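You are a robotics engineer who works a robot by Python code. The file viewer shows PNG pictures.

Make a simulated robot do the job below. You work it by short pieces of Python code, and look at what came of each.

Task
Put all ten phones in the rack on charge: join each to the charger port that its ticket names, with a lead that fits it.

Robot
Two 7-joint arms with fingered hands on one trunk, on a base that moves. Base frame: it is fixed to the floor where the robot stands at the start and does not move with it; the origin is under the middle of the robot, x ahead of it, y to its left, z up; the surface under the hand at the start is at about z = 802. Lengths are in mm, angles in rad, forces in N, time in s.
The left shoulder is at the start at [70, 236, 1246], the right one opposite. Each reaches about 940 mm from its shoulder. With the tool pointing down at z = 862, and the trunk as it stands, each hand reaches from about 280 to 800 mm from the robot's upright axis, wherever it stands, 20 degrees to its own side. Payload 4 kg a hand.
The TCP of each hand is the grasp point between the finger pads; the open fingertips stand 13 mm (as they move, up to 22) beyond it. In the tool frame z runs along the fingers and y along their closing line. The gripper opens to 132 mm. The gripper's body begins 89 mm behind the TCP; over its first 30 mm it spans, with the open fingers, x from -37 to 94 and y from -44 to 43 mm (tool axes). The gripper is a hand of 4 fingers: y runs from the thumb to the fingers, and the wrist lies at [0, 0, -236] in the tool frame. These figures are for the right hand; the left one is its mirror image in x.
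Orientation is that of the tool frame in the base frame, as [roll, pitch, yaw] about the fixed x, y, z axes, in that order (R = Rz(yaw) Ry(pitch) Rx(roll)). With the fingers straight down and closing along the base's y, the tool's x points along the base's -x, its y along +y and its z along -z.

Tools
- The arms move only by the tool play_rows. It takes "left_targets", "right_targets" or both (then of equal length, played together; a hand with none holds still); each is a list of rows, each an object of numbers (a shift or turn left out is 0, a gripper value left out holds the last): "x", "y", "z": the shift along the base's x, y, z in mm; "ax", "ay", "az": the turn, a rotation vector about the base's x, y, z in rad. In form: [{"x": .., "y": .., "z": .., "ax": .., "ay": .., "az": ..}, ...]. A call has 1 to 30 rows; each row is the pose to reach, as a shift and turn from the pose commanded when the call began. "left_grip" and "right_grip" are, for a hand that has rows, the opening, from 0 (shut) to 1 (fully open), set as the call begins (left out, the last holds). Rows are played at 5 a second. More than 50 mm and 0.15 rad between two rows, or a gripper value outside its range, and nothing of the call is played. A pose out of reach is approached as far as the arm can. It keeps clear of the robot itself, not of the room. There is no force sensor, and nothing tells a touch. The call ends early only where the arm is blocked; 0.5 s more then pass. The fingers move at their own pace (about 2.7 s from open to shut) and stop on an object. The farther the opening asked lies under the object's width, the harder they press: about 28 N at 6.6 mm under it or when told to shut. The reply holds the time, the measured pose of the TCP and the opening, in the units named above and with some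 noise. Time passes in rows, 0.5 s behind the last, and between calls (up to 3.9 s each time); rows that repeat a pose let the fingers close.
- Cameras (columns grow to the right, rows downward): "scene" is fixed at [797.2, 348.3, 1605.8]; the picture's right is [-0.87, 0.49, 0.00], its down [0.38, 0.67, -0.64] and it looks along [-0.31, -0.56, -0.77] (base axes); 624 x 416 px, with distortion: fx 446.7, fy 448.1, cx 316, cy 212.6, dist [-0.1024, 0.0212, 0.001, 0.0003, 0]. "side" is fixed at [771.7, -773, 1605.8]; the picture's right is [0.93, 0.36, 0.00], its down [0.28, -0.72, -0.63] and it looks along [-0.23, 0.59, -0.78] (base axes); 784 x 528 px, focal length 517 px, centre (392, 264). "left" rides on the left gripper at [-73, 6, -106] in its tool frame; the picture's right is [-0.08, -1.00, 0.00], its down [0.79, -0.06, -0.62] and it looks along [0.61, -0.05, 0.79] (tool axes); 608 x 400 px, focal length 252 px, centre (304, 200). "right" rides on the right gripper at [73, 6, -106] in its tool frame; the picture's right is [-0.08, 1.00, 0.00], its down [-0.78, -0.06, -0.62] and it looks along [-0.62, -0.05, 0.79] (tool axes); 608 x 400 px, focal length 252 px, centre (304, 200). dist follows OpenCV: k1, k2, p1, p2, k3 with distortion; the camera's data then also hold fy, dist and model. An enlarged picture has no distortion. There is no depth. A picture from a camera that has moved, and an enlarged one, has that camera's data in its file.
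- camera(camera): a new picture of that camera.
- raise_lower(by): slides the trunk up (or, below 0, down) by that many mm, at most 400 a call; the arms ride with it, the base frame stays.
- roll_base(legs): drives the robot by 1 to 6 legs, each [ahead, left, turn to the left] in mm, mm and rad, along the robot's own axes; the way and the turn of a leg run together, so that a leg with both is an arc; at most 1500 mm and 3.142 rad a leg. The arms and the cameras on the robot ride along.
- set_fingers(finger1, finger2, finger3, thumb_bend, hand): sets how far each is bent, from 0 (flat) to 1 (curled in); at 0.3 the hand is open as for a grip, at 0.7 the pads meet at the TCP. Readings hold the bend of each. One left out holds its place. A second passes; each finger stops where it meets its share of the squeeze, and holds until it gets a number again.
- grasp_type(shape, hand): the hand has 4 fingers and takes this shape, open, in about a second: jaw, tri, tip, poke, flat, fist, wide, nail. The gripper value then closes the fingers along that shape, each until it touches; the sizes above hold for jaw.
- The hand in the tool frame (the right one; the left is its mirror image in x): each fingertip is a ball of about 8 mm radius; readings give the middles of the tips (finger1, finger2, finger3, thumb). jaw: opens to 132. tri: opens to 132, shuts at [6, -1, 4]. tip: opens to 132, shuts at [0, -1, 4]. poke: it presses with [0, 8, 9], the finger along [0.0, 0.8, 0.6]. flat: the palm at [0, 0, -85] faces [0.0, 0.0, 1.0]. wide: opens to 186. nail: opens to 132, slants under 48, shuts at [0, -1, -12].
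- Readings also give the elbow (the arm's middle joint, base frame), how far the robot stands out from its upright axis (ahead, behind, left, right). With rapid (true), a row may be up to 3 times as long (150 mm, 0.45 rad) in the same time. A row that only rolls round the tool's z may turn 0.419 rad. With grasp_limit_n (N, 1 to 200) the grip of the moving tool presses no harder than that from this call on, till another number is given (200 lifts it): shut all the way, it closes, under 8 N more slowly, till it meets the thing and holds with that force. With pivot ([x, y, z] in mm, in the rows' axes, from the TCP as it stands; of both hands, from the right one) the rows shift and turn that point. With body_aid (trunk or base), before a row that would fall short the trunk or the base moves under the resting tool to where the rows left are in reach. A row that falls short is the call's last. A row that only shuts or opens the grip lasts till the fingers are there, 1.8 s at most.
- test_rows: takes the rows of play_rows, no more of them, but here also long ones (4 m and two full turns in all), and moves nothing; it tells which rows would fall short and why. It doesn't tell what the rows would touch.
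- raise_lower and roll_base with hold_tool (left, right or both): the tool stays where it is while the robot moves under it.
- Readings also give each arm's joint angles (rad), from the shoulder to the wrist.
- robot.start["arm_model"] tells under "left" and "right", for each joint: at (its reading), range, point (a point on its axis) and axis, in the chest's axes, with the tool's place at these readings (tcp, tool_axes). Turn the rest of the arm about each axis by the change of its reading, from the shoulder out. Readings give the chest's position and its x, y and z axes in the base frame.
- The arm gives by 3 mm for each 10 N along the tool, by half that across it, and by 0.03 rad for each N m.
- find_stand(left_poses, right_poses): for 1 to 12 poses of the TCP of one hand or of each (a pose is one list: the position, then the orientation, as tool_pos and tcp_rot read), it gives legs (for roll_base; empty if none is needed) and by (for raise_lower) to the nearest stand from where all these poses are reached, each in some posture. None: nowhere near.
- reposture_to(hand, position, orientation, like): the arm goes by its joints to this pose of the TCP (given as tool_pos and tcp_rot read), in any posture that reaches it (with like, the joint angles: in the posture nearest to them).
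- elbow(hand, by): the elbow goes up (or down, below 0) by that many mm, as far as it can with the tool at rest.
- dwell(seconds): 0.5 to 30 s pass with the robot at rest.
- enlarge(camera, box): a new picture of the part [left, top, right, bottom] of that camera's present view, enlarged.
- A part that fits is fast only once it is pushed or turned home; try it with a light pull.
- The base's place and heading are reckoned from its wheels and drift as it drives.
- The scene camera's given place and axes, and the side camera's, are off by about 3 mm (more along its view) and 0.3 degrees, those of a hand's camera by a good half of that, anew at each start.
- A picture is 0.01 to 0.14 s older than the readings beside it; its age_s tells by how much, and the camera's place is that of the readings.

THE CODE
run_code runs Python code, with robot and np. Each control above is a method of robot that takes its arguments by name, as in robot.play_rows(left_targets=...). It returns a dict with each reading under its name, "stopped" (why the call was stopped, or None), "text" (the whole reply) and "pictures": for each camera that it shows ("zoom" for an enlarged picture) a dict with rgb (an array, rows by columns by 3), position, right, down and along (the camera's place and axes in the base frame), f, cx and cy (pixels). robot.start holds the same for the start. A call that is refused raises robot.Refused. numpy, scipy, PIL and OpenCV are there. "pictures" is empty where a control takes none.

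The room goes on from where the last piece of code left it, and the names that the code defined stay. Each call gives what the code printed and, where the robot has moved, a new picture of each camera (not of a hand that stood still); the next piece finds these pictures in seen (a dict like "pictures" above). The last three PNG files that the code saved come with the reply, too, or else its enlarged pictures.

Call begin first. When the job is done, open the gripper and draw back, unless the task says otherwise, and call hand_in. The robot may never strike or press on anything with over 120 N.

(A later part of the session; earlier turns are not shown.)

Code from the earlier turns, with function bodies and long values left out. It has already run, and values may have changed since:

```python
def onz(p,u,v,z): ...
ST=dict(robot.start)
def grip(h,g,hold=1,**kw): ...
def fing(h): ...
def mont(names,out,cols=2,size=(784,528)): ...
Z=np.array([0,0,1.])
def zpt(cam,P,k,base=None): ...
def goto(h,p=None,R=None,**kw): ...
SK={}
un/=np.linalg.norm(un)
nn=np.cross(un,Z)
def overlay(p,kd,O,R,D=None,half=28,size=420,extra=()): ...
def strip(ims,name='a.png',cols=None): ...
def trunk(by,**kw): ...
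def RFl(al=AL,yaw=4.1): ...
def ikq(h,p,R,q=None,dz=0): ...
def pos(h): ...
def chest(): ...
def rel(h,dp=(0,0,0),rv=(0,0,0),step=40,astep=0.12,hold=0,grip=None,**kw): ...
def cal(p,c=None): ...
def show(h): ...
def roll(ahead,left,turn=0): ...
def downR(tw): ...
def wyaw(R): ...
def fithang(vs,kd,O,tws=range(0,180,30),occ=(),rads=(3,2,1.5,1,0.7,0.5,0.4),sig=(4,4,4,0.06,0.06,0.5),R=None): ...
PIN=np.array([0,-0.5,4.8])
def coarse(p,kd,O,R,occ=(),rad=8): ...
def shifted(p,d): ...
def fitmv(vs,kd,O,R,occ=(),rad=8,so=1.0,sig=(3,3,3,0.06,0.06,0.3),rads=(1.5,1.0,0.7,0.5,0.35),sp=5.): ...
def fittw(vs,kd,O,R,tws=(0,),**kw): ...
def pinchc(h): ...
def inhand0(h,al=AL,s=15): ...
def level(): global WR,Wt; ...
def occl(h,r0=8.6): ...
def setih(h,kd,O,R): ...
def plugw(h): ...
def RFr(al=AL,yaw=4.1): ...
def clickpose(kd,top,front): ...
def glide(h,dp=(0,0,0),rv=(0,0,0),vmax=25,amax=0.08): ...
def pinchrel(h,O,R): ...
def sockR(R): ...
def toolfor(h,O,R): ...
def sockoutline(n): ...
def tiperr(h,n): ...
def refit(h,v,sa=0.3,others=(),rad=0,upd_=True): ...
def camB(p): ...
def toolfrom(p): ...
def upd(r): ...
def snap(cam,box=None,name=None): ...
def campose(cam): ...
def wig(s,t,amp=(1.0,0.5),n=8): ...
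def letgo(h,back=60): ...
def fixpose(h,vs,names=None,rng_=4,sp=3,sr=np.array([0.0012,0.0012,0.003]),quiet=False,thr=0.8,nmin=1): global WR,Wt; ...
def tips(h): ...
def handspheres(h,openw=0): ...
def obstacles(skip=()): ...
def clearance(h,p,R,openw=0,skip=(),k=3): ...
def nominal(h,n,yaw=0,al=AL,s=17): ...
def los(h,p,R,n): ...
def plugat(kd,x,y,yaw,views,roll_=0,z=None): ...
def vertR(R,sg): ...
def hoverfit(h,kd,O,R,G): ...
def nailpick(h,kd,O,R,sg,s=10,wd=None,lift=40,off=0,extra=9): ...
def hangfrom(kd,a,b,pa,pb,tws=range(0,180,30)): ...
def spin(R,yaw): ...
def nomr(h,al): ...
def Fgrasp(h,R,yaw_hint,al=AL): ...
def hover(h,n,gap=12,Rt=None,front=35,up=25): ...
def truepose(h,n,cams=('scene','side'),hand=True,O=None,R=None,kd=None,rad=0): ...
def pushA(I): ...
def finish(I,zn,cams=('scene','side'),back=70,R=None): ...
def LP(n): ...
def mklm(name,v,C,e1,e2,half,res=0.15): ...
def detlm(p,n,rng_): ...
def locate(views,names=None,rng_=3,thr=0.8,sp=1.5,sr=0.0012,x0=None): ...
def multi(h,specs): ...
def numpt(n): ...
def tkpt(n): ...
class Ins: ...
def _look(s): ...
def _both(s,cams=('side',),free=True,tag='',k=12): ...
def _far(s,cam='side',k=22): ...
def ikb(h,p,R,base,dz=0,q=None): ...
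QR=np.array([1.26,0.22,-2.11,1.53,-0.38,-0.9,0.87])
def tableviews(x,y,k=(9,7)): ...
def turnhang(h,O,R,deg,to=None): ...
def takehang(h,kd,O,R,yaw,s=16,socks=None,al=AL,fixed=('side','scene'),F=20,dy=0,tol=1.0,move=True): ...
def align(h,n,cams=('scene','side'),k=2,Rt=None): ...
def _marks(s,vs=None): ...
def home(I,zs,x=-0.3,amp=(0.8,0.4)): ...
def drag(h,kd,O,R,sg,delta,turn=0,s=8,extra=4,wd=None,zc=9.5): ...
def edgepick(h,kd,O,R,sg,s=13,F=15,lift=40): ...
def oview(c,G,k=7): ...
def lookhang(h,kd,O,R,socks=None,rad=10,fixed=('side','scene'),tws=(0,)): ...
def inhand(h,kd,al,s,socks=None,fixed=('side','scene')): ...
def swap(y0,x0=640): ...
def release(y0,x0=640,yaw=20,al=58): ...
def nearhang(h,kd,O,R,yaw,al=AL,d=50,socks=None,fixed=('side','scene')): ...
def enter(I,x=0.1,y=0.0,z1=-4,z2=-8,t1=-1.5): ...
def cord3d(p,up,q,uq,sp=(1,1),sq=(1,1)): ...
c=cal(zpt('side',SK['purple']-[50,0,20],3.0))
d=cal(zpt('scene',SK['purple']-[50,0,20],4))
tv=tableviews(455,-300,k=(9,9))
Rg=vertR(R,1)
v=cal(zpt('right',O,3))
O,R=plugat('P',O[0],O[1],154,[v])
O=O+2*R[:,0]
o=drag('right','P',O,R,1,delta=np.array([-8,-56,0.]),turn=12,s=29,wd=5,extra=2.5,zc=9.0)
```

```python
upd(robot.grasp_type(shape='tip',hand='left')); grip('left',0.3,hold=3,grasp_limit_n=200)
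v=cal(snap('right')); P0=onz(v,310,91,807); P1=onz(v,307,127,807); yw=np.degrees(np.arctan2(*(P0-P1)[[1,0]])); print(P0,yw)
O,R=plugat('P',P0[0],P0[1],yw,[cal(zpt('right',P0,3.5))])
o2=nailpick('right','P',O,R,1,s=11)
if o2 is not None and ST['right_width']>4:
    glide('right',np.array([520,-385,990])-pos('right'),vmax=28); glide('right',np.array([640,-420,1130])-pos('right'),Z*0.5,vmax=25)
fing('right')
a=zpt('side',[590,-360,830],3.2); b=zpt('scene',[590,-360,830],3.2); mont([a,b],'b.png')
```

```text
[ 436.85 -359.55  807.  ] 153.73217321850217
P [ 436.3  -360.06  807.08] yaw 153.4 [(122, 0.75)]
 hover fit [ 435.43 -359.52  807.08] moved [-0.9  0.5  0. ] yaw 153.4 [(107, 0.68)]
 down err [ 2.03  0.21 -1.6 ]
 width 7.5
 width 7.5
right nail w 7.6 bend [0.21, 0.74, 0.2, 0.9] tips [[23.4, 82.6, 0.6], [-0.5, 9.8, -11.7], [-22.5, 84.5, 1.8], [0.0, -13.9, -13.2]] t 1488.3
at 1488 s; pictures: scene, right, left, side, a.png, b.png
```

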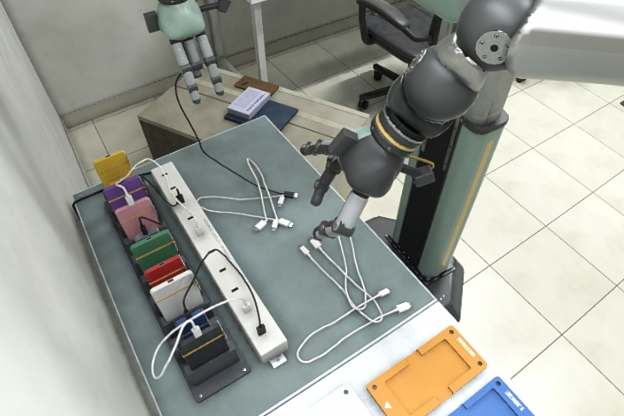

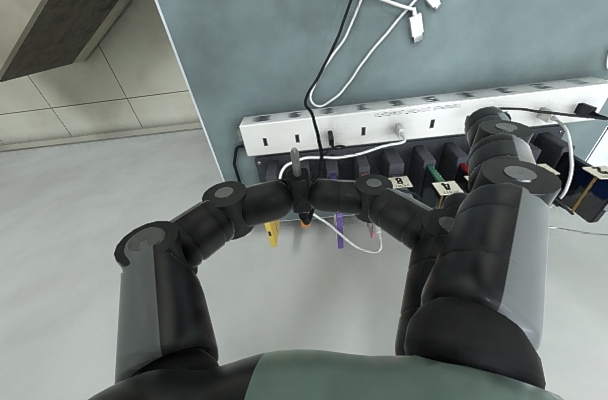

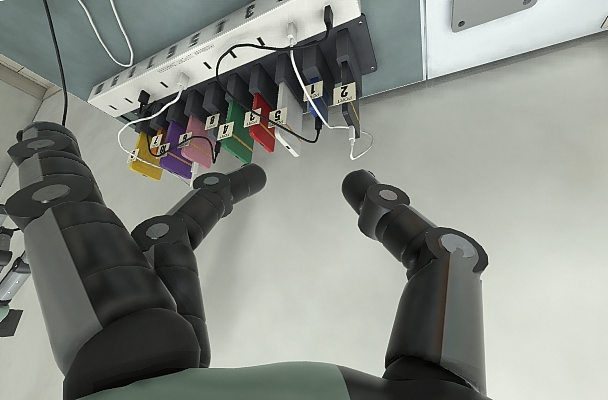

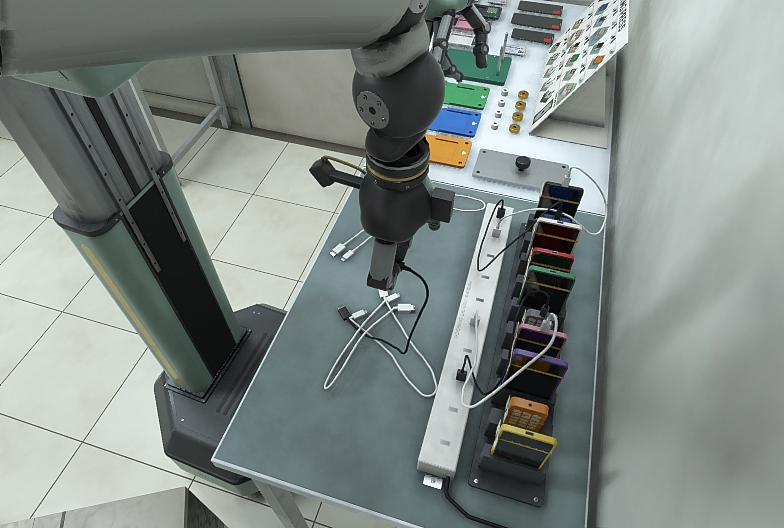

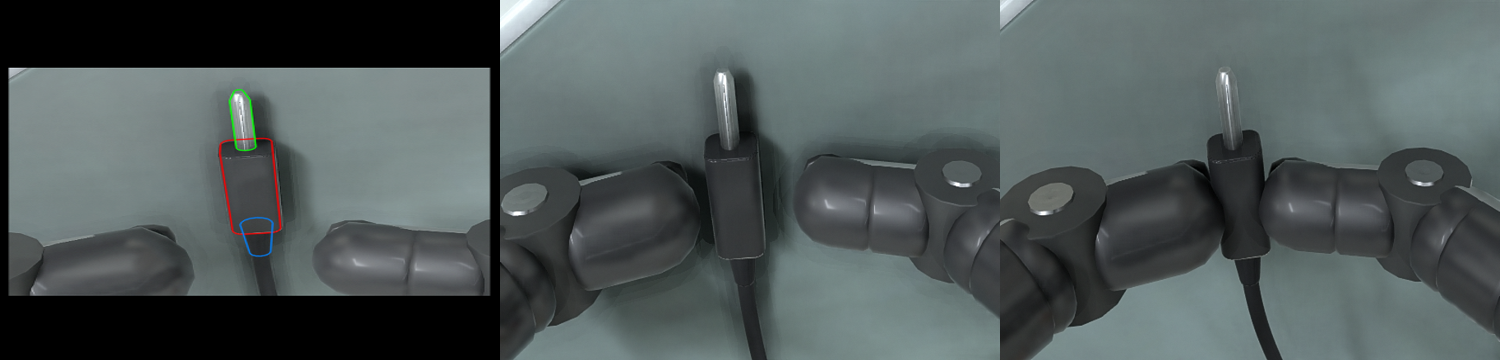

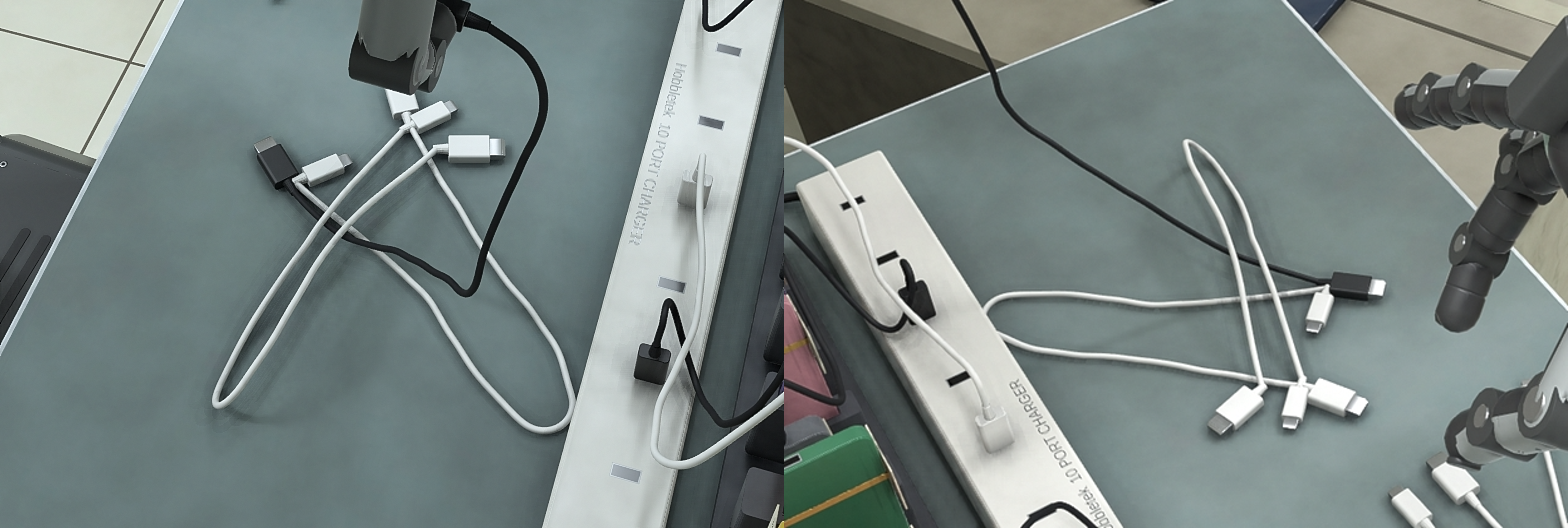

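```python
glide('right',np.array([690,-480,1200])-pos('right'),vmax=14); fing('right')
a=zpt('side',[590,-360,830],3.0); b=zpt('scene',[590,-360,830],3.2); mont([a,b],'b.png')
```

```text
right nail w 7.6 bend [0.21, 0.74, 0.2, 0.9] tips [[23.4, 82.6, 0.6], [-0.5, 9.8, -11.7], [-22.5, 84.5, 1.8], [0.0, -13.9, -13.2]] t 1491.1
at 1492 s; pictures: scene, right, side, b.png
```

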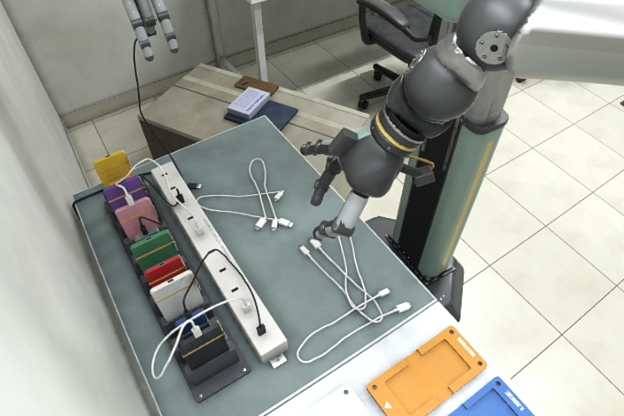

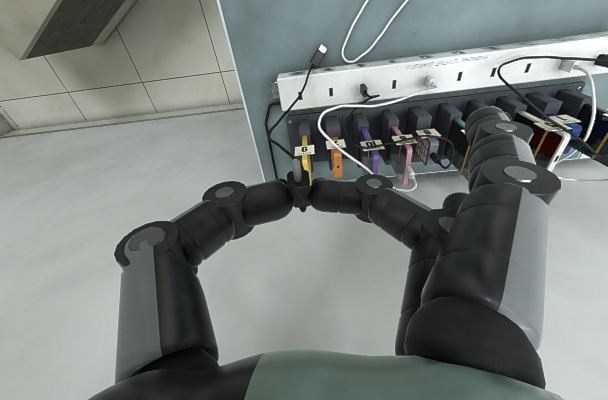

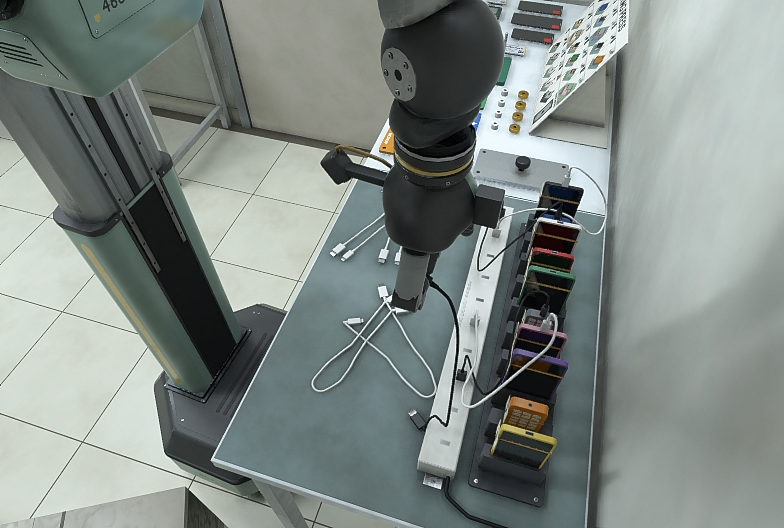

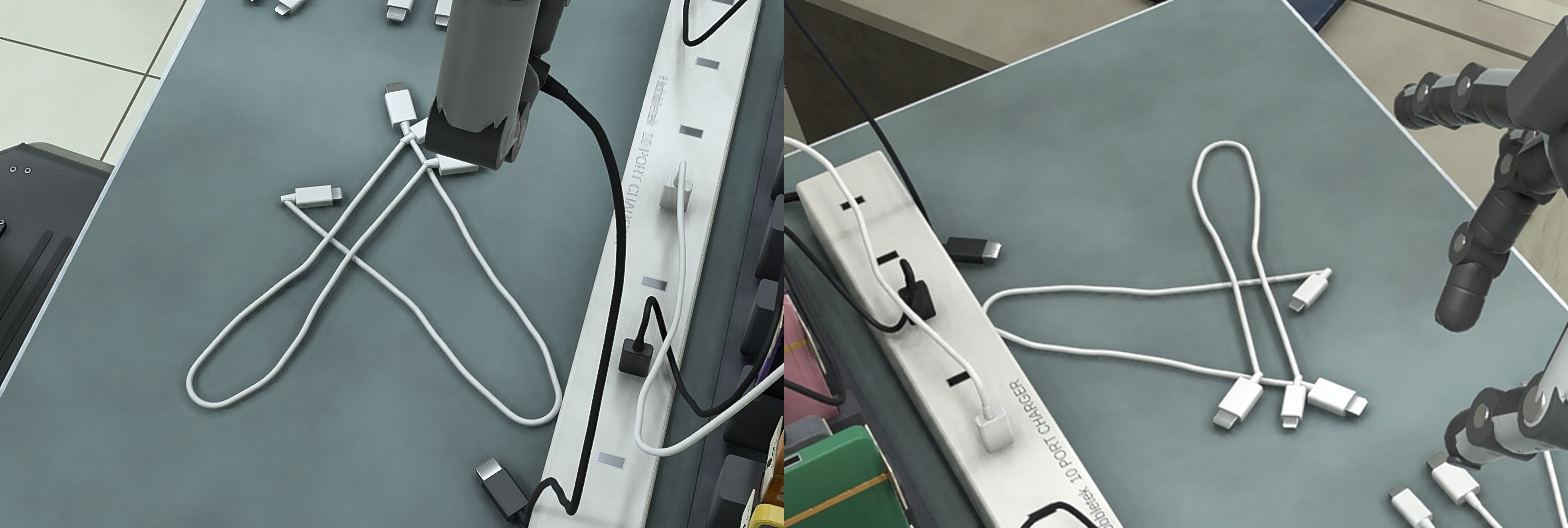

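```python
glide('right',np.array([640,-460,1310])-pos('right'),Z*0.35,vmax=22)
glide('right',np.array([612,-385,1335])-pos('right'),Z*0.45,vmax=18,amax=0.06); upd(robot.dwell(seconds=2)); fing('right'); show('right')
HP=pos('right')*[1,1,0]+[20,30,910]
a=cal(zpt('side',HP,3.5)); b=cal(zpt('scene',HP,3.5)); mont([a,b],'a.png')
```

```text
right nail w 7.6 bend [0.21, 0.74, 0.2, 0.9] tips [[23.4, 82.6, 0.6], [-0.5, 9.8, -11.7], [-22.5, 84.5, 1.8], [0.0, -13.9, -13.2]] t 1498.5
right pos [ 611.7 -384.  1332.6] z [-0.   -0.01 -1.  ] x [-0.67 -0.74  0.01] w 7.6 q [ 2.46  0.38 -2.07  1.82 -1.25  0.76  0.52] elb [ 421. -617. 1672.] t 1498.5
at 1499 s; pictures: scene, right, side, a.png
```

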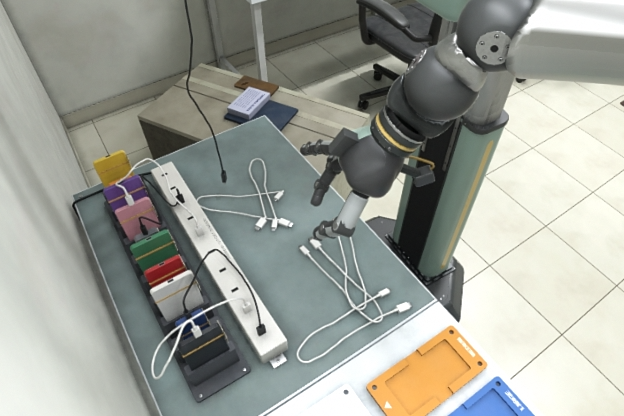

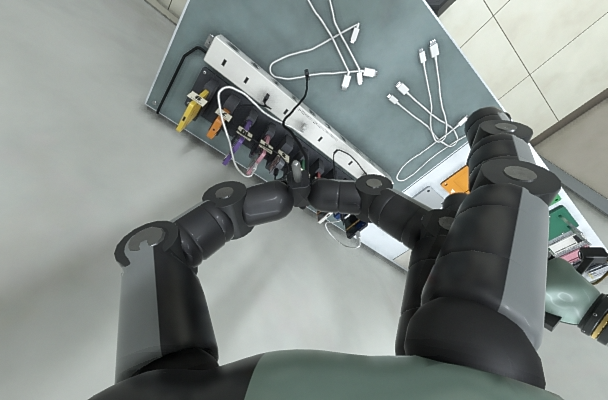

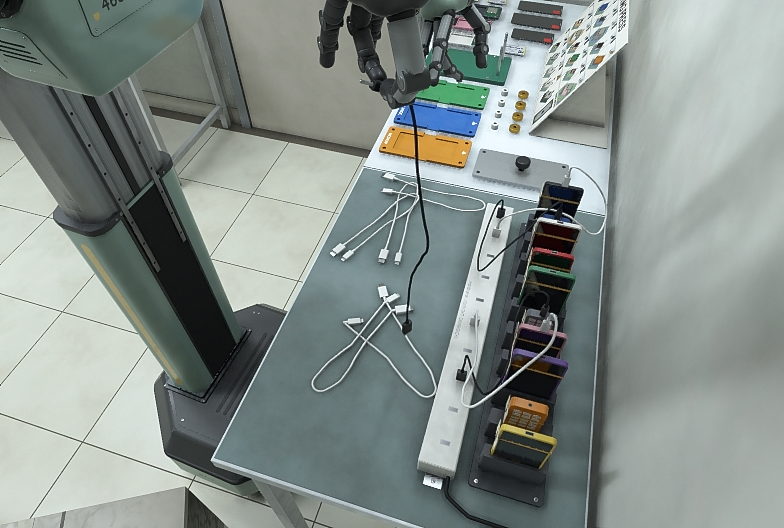

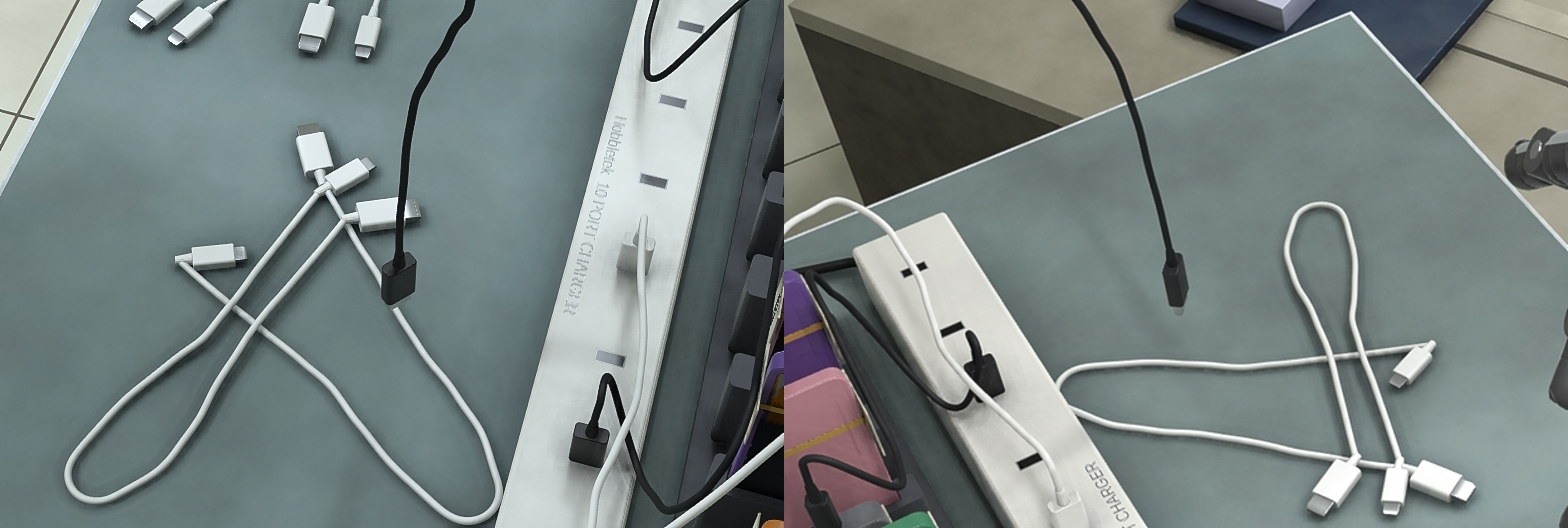

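```python
O,R,ims=hangfrom('A',a,b,(399,279),(1175-784,280)); strip(ims)
yw=wyaw(R)
for y_ in(yw,yw-180):
    Rg=Fgrasp('left',R,y_,58); print(y_,Rg[:,2],ikq('left',O+[0,0,16],Rg))
```

```text
fit [ 636.2  -355.61  888.43] axis [ 0.01 -0.01 -1.  ] wyaw 56.2 [(93, 0.86), (99, 0.64)] offs [0.9]
56.157692824255946 [ 0.38  0.37 -0.85] (array([ 0.59, -0.17, -1.13,  1.14, -0.47, -1.74,  0.9 ]), np.float64(0.0), 0.23, array([ 398., -127., 1149.]))
-123.84230717574405 [-0.36 -0.4  -0.84] (array([ 1.24, -0.1 , -1.89,  0.65, -1.1 ,  0.58, -1.38]), np.float64(0.0), 0.31, array([ 519., -102., 1300.]))
at 1499 s; pictures: a.png
```

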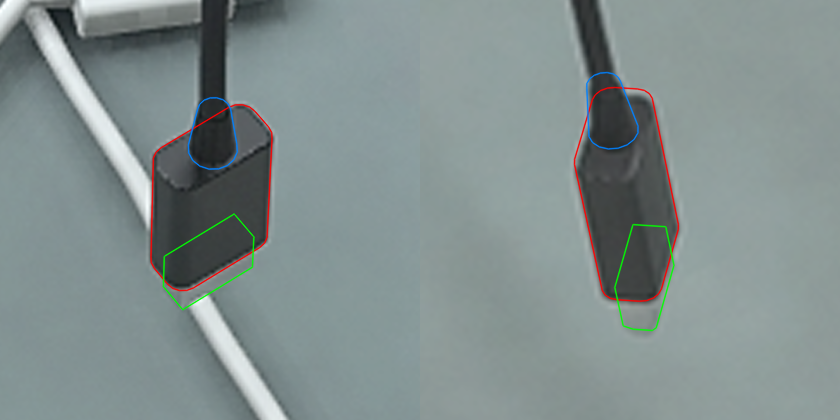

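```python
O,R=turnhang('right',O,R,45,to=[630,-345,O[2]+8]); upd(robot.dwell(seconds=2)); fing('right')
a=cal(zpt('side',O+[0,0,12],3.5)); b=cal(zpt('scene',O+[0,0,12],3.5)); mont([a,b],'b.png')
O,R,ims=lookhang(None,'A',O,R,rad=22,tws=(0,-25,25,45)); strip(ims)
```

```text
right nail w 7.6 bend [0.21, 0.74, 0.2, 0.9] tips [[23.4, 82.6, 0.6], [-0.5, 9.8, -11.7], [-22.5, 84.5, 1.8], [0.0, -13.9, -13.2]] t 1504.3
fit [ 626.63 -345.11  895.98] axis [ 0.01 -0.01 -1.  ] wyaw 55.7 [(96, 0.76), (98, 0.81)] offs [0.1]
at 1504 s; pictures: scene, right, side, b.png, a.png
```

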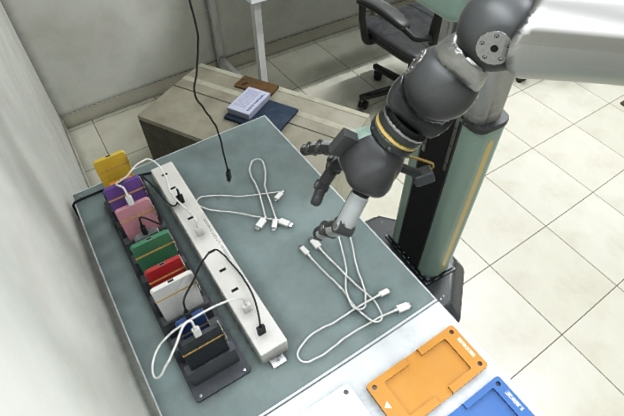

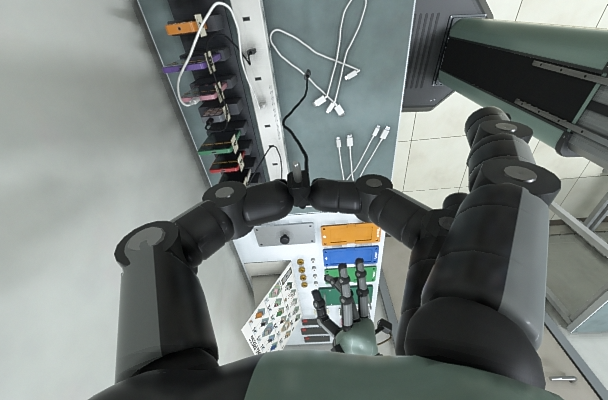

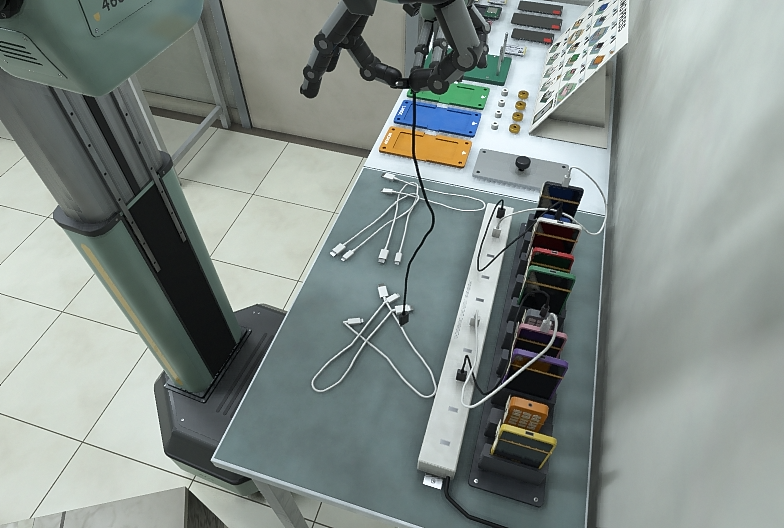

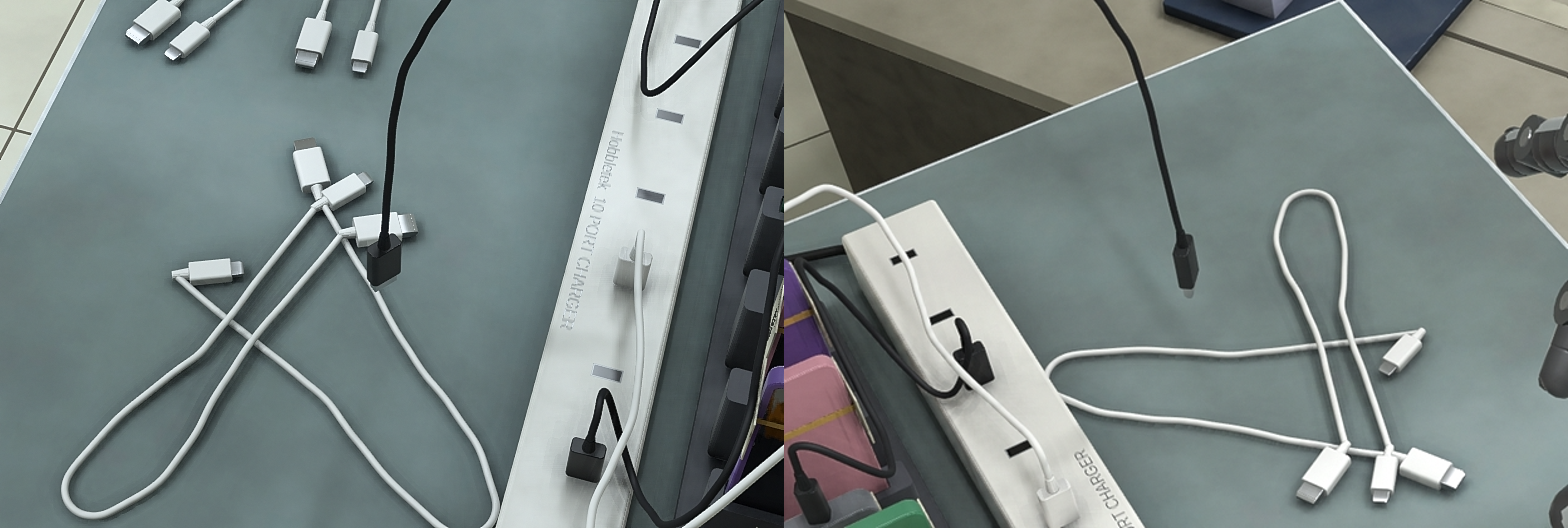

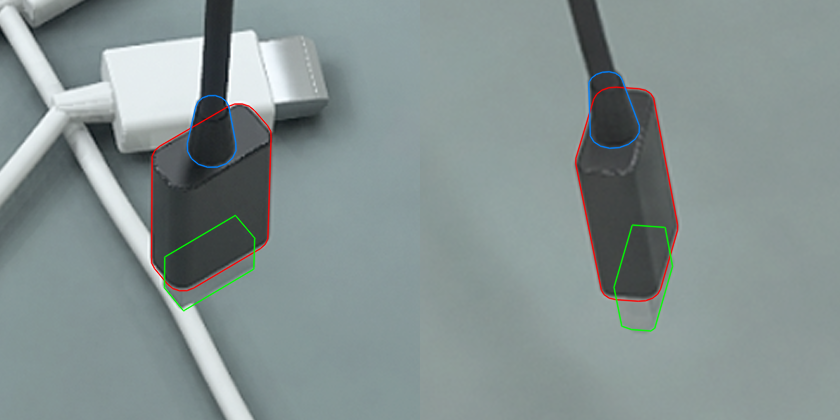

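```python
glide('right',(-50,25,10),vmax=10); O=O+[-50,25,10]
Rg=Fgrasp('left',R,-124,58); w=R[:,1]*np.sign(R[:,1]@Rg[:,2]); print(ikq('left',O+[0,0,16],Rg),ikq('left',O-70*w+[0,0,16],Rg))
goto('left',[610,-90,1060],RFl(58,-80),step=40,astep=0.14); goto('left',O-110*w+[0,0,70],Rg,step=30,astep=0.14)
O,R,im2=nearhang('left','A',O,R,-124,al=58,d=45,socks=None,fixed=('side',)); strip(im2,'b.png'); fing('right')
```

```text
(array([ 1.23,  0.22, -1.75,  1.22, -1.08,  0.32, -1.2 ]), np.float64(0.0), 0.39, array([ 521.,    6., 1299.])) (array([ 1.27,  0.26, -1.81,  1.11, -1.11,  0.44, -1.34]), np.float64(0.0), 0.36, array([ 523.,   22., 1313.]))
left pos [ 603.8 -281.7  924.7] z [-0.37 -0.39 -0.85] x [-0.49 -0.69  0.53] w 40.0 q [ 1.48  0.22 -2.2   1.29 -0.68  0.59 -1.  ] elb [ 541.    4. 1370.] t 1514.2
fit [ 573.47 -320.15  905.78] axis [ 0.  0. -1.] wyaw 52.8 [(120, 0.81), (99, 0.83)] offs [0.2]
right nail w 7.6 bend [0.21, 0.74, 0.2, 0.9] tips [[23.4, 82.6, 0.6], [-0.5, 9.8, -11.7], [-22.5, 84.5, 1.8], [0.0, -13.9, -13.2]] t 1515.2
at 1515 s; pictures: scene, right, left, side, b.png
```

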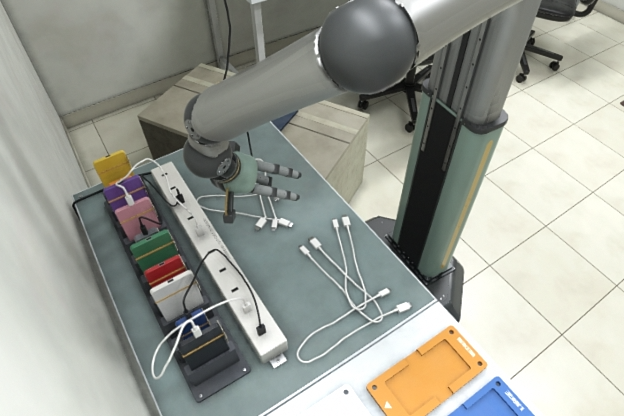

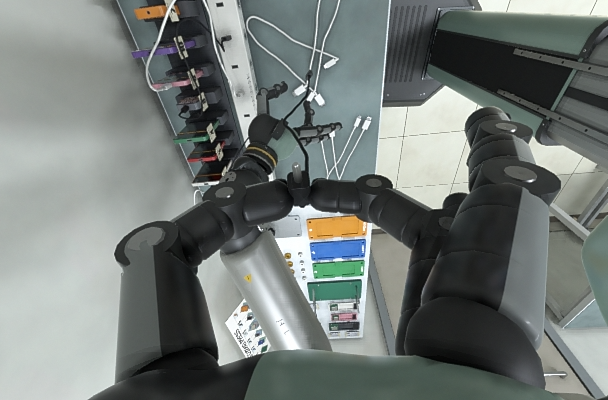

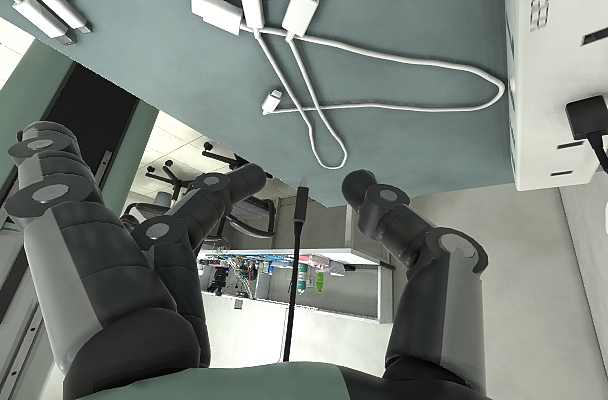

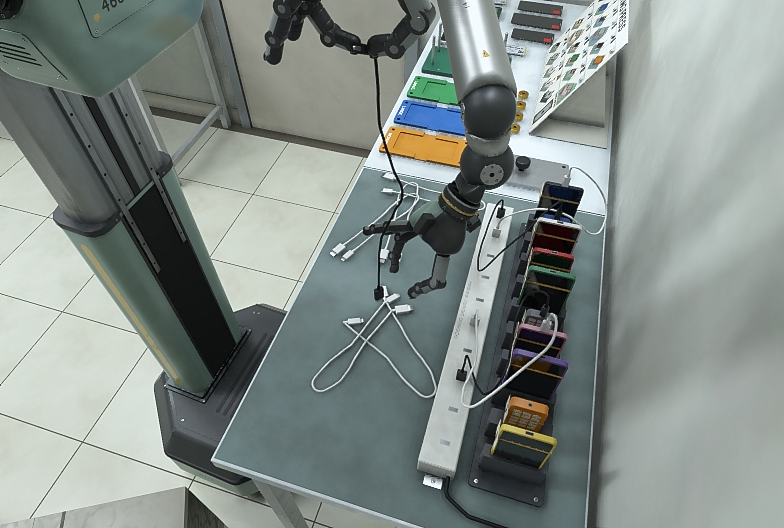

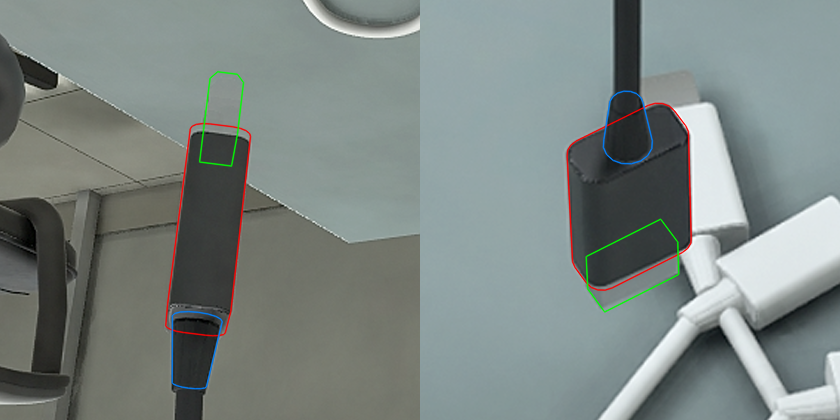

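```python
ok=takehang('left','A',O,R,-126,s=16.5,socks=SK[9],al=58,fixed=('side',),dy=0.3); print(ok); fing('right')
```

```text
fixpose [0. 0. 0.] [0. 0. 0.] 0 [] NOT APPLIED
fit [ 573.33 -320.56  906.58] axis [ 0.  0. -1.] wyaw 50.7 [(120, 0.87), (81, 0.86)] offs [0.7]
 pinch error [ 0.15  0.76 -0.85]
left fingers w 101.6 bend [0.02, 0.7, 0.1, 0.68] tips [[-23.4, 102.3, -11.9], [0.2, 8.1, 5.0], [22.8, 94.2, -5.1], [0.0, -11.4, 2.0]] t 1521.9
fixpose [0. 0. 0.] [0. 0. 0.] 0 [] NOT APPLIED
fit [ 574.57 -320.79  907.84] axis [ 0.03  0.01 -1.  ] wyaw 52.8 [(96, 0.81), (69, 0.81)] offs [0.9]
 pinch at [-15.11   1.43   0.04] in tool [-9.38 -1.81 16.66] [-0.54 -0.09  0.84] [-0.01  1.    0.1 ]
True
right nail w 7.6 bend [0.21, 0.74, 0.2, 0.9] tips [[23.4, 82.6, 0.6], [-0.5, 9.8, -11.7], [-22.5, 84.5, 1.8], [0.0, -13.9, -13.2]] t 1521.9
at 1522 s; pictures: scene, left, side, a.png
```

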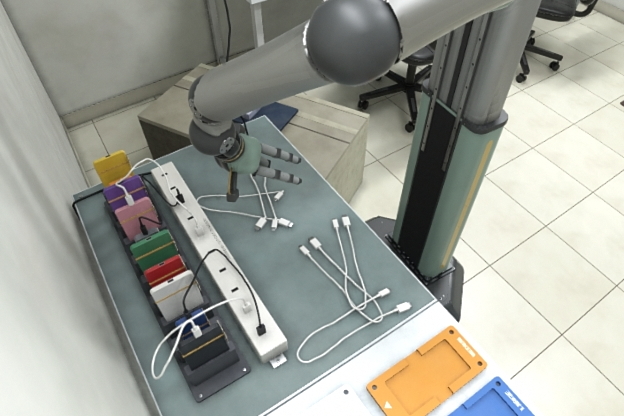

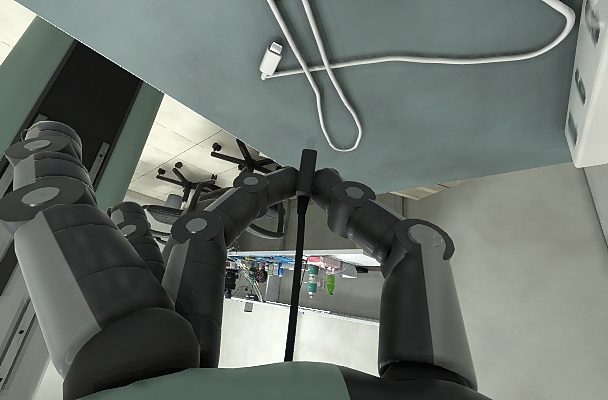

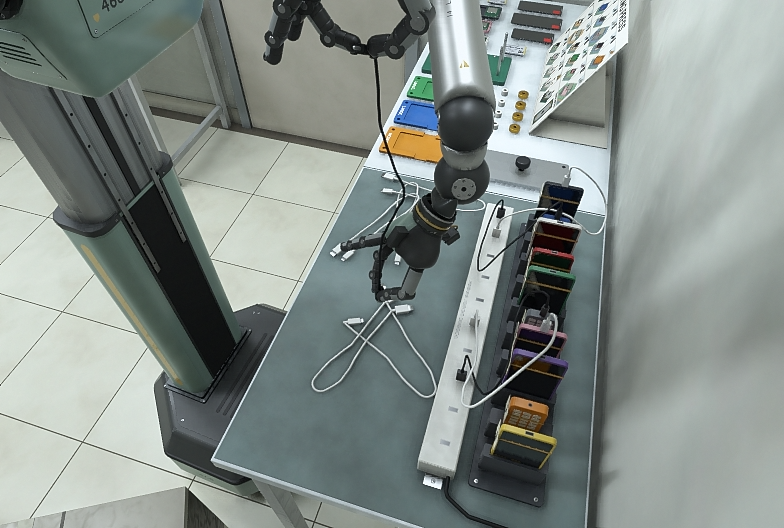

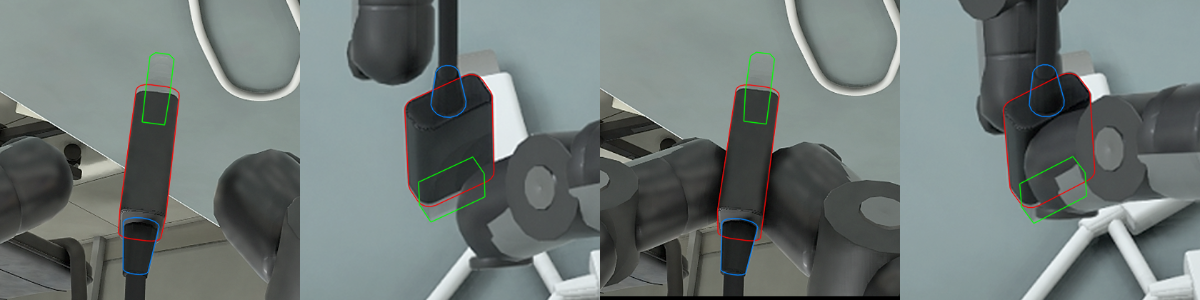

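```python
goto('left',[590,-325,975],RFl(58,-80),step=20,astep=0.12)
swap(-330,625); a,b=release(-330,625,yaw=35,al=60)
```

```text
right nail w 7.6 bend [0.21, 0.74, 0.2, 0.9] tips [[23.4, 82.6, 0.6], [-0.5, 9.8, -11.7], [-22.5, 84.5, 1.8], [0.0, -13.9, -13.2]] t 1530.9
right nail w 7.6 bend [0.21, 0.74, 0.2, 0.9] tips [[23.4, 82.6, 0.6], [-0.5, 9.8, -11.7], [-22.5, 84.5, 1.8], [0.0, -13.9, -13.2]] t 1535.1
at 1551 s; pictures: scene, right, left, side, a.png
```

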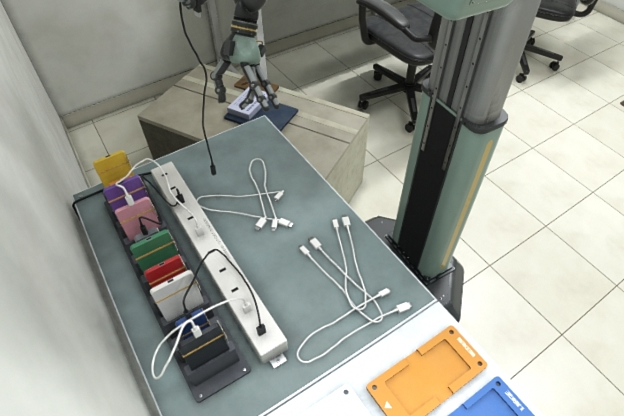

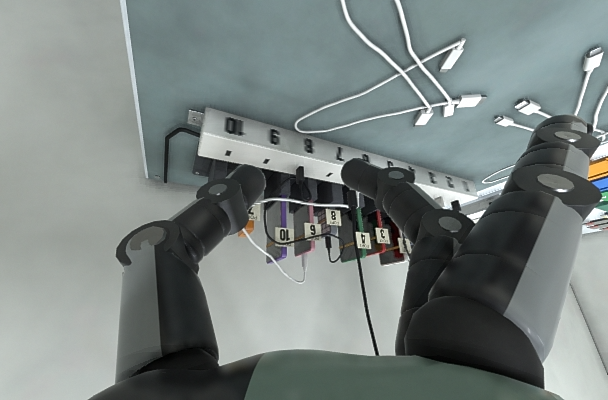

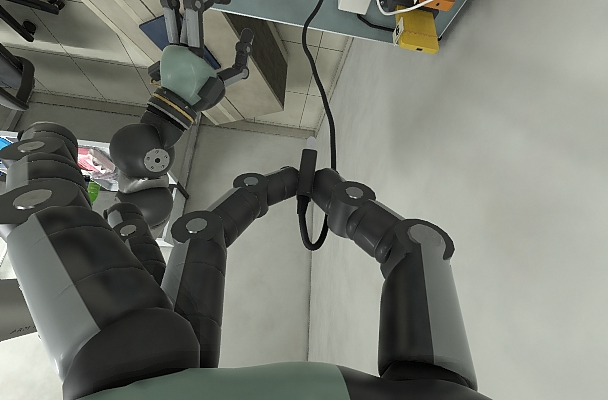

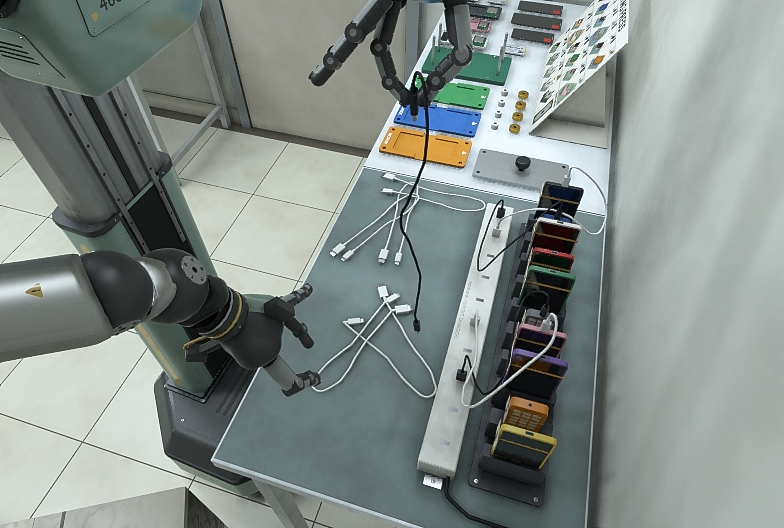

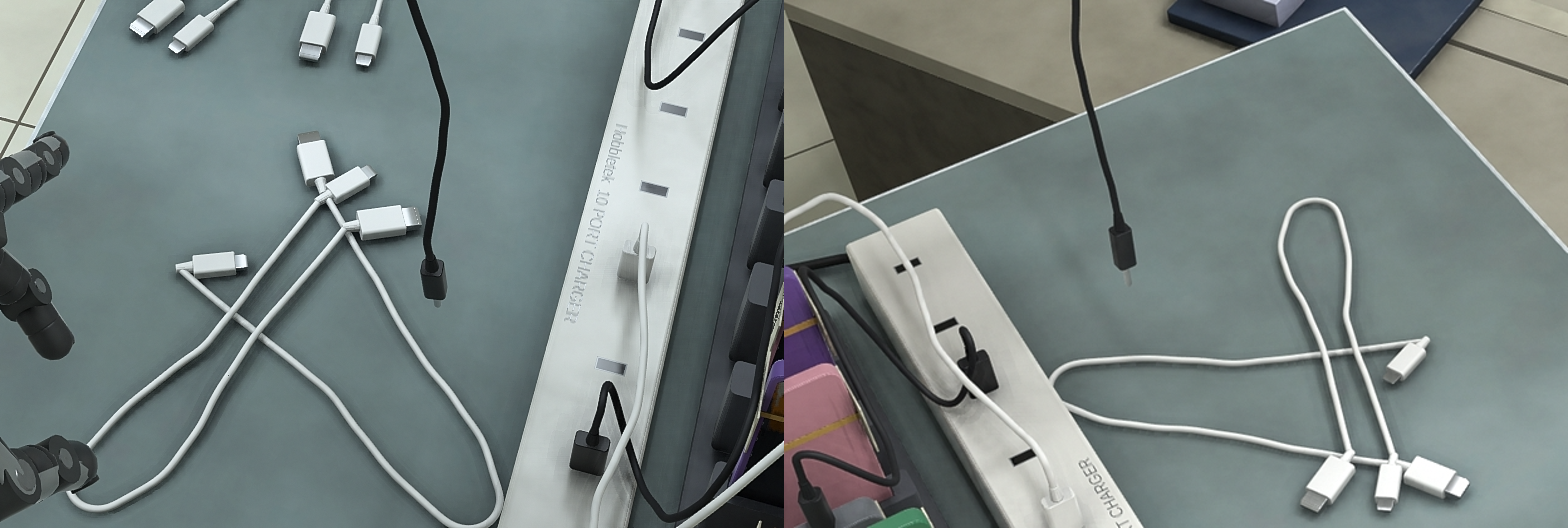

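```python
O,R,ims=hangfrom('P',a,b,(433,280),(1124-784,247),tws=(0,22,45,67)); R=spin(R,35); print(wyaw(R))
for al in(58,62):
    for yw in(30,45,60): pr=nominal('right','orange',yw,al,15); print(al,yw,clearance('right',*pr,k=4),los('right',*pr,'orange'),ikq('right',*pr,q=QR)[1:3])
O,R,im2=nearhang('right','P',O,R,wyaw(R),al=60,socks=SK[7],fixed=('scene',)); strip(ims+im2)
```

```text
fit [ 653.94 -359.46  914.12] axis [ 0.09  0.08 -0.99] wyaw 17.4 [(70, 0.47), (104, 0.82)] offs [1.0]
17.39269498876388
58 30 [(5.7, 'thumb', 'yellow'), (6.9, 'thumb', 'orange'), (8.5, 'f2', 'orange'), (13.9, 'f2', 'purple_tk')] (15.0, 'yellow_tk') (np.float64(0.0), 0.71)
58 45 [(6.2, 'thumb', 'orange'), (7.2, 'thumb', 'yellow'), (8.0, 'f2', 'orange'), (19.5, 'f2', 'orange_tk')] (6.2, 'yellow_tk') (np.float64(0.0), 0.63)
58 60 [(5.6, 'thumb', 'orange'), (7.5, 'f2', 'orange'), (10.9, 'thumb', 'yellow'), (18.4, 'f2', 'orange_tk')] (4.1, 'yellow') (np.float64(0.0), 0.48)
62 30 [(7.0, 'thumb', 'orange'), (7.3, 'thumb', 'yellow'), (8.5, 'f2', 'orange'), (13.9, 'f2', 'purple_tk')] (16.7, 'yellow_tk') (np.float64(0.0), 0.62)
62 45 [(6.3, 'thumb', 'orange'), (7.9, 'f2', 'orange'), (9.1, 'thumb', 'yellow'), (19.5, 'f2', 'orange_tk')] (10.0, 'yellow_tk') (np.float64(0.0), 0.56)
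62 60 [(5.7, 'thumb', 'orange'), (7.5, 'f2', 'orange'), (13.0, 'thumb', 'yellow'), (18.4, 'f2', 'orange_tk')] (8.2, 'yellow') (np.float64(0.0), 0.43)
right pos [ 603.4 -376.   927.6] z [ 0.52  0.31 -0.8 ] x [-0.78 -0.21 -0.59] w 40.0 q [ 1.16  0.83 -2.    2.06 -0.2  -0.8   0.27] elb [ 427. -752. 1305.] t 1554.5
fit [ 660.29 -347.61  912.47] axis [ 0.06  0.12 -0.99] wyaw 16.9 [(120, 0.94), (102, 0.63)] offs [0.8]
at 1556 s; pictures: scene, right, side, a.png
```

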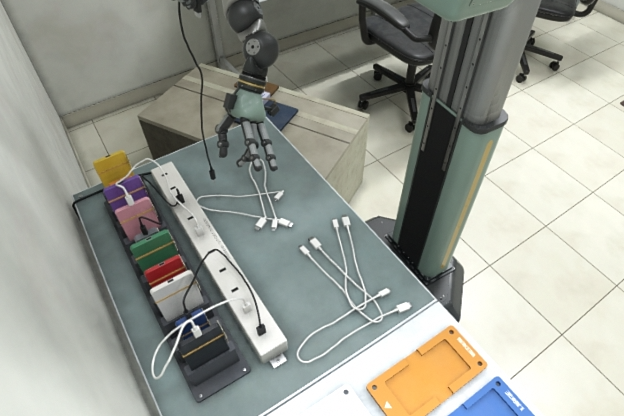

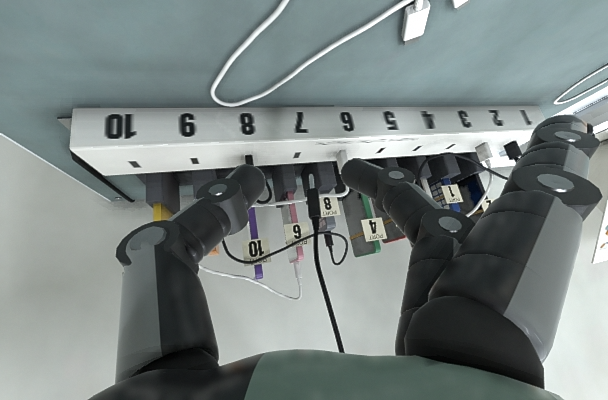

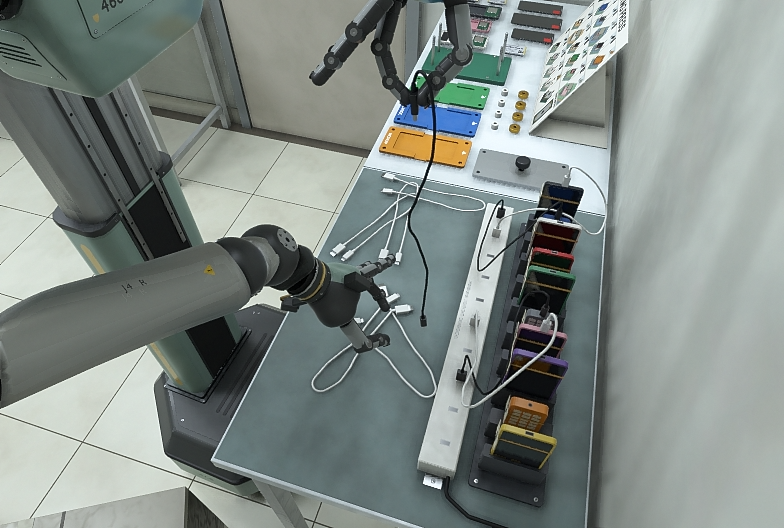

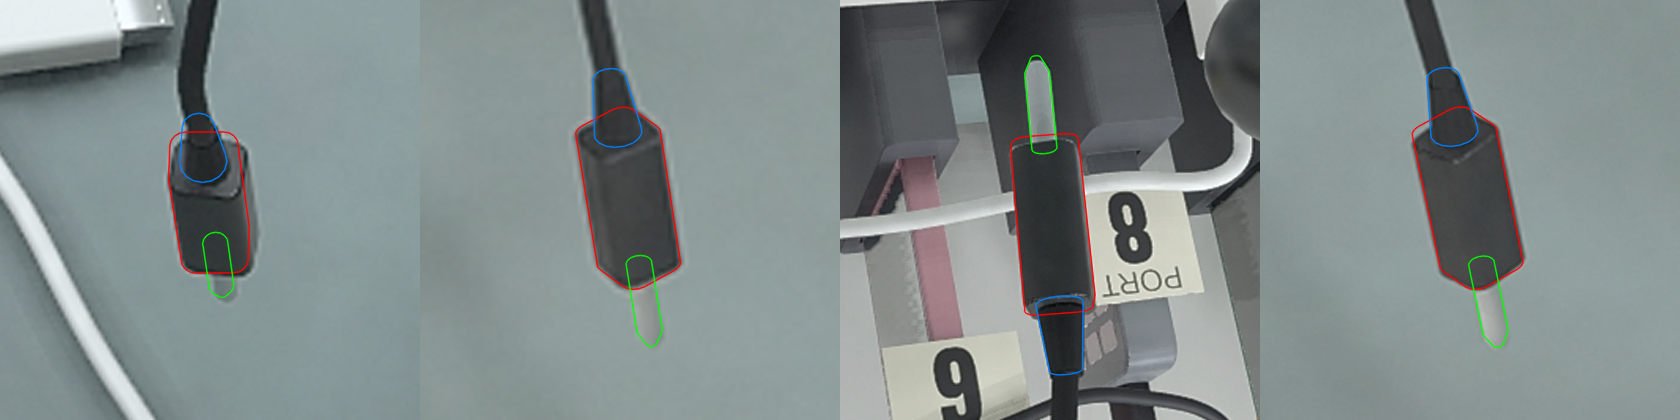

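```python
upd(robot.dwell(seconds=5))
for i in range(2):
    O1=O.copy(); O,R,ims=lookhang('right','P',O,R,socks=SK[7],rad=10,fixed=('scene','side')); upd(robot.dwell(seconds=2))
print(O-O1)
if np.linalg.norm(O-O1)<1.0:
    Rg=Fgrasp('right',R,17,60); w=R[:,1]*np.sign(R[:,1]@Rg[:,2]); goto('right',O-16*R[:,0]-35*w-Rg@PIN,Rg,step=15)
    ok=takehang('right','P',O,R,17,s=17,socks=SK[7],al=60,fixed=('scene','side'),dy=-0.1,tol=0.5); print(ok)
else: strip(ims)
```

```text
fit [ 663.49 -336.1   912.43] axis [ 0.03  0.13 -0.99] wyaw 5.1 [(127, 0.91), (102, 0.31), (66, 0.42)] offs [0.9, 0.7]
fit [ 663.96 -331.    912.82] axis [ 0.02  0.14 -0.99] wyaw 1.7 [(125, 0.85), (102, 0.29), (68, 0.44)] offs [0.3, 0.8]
[0.47 5.1  0.39]
at 1565 s; pictures: scene, side, a.png
```

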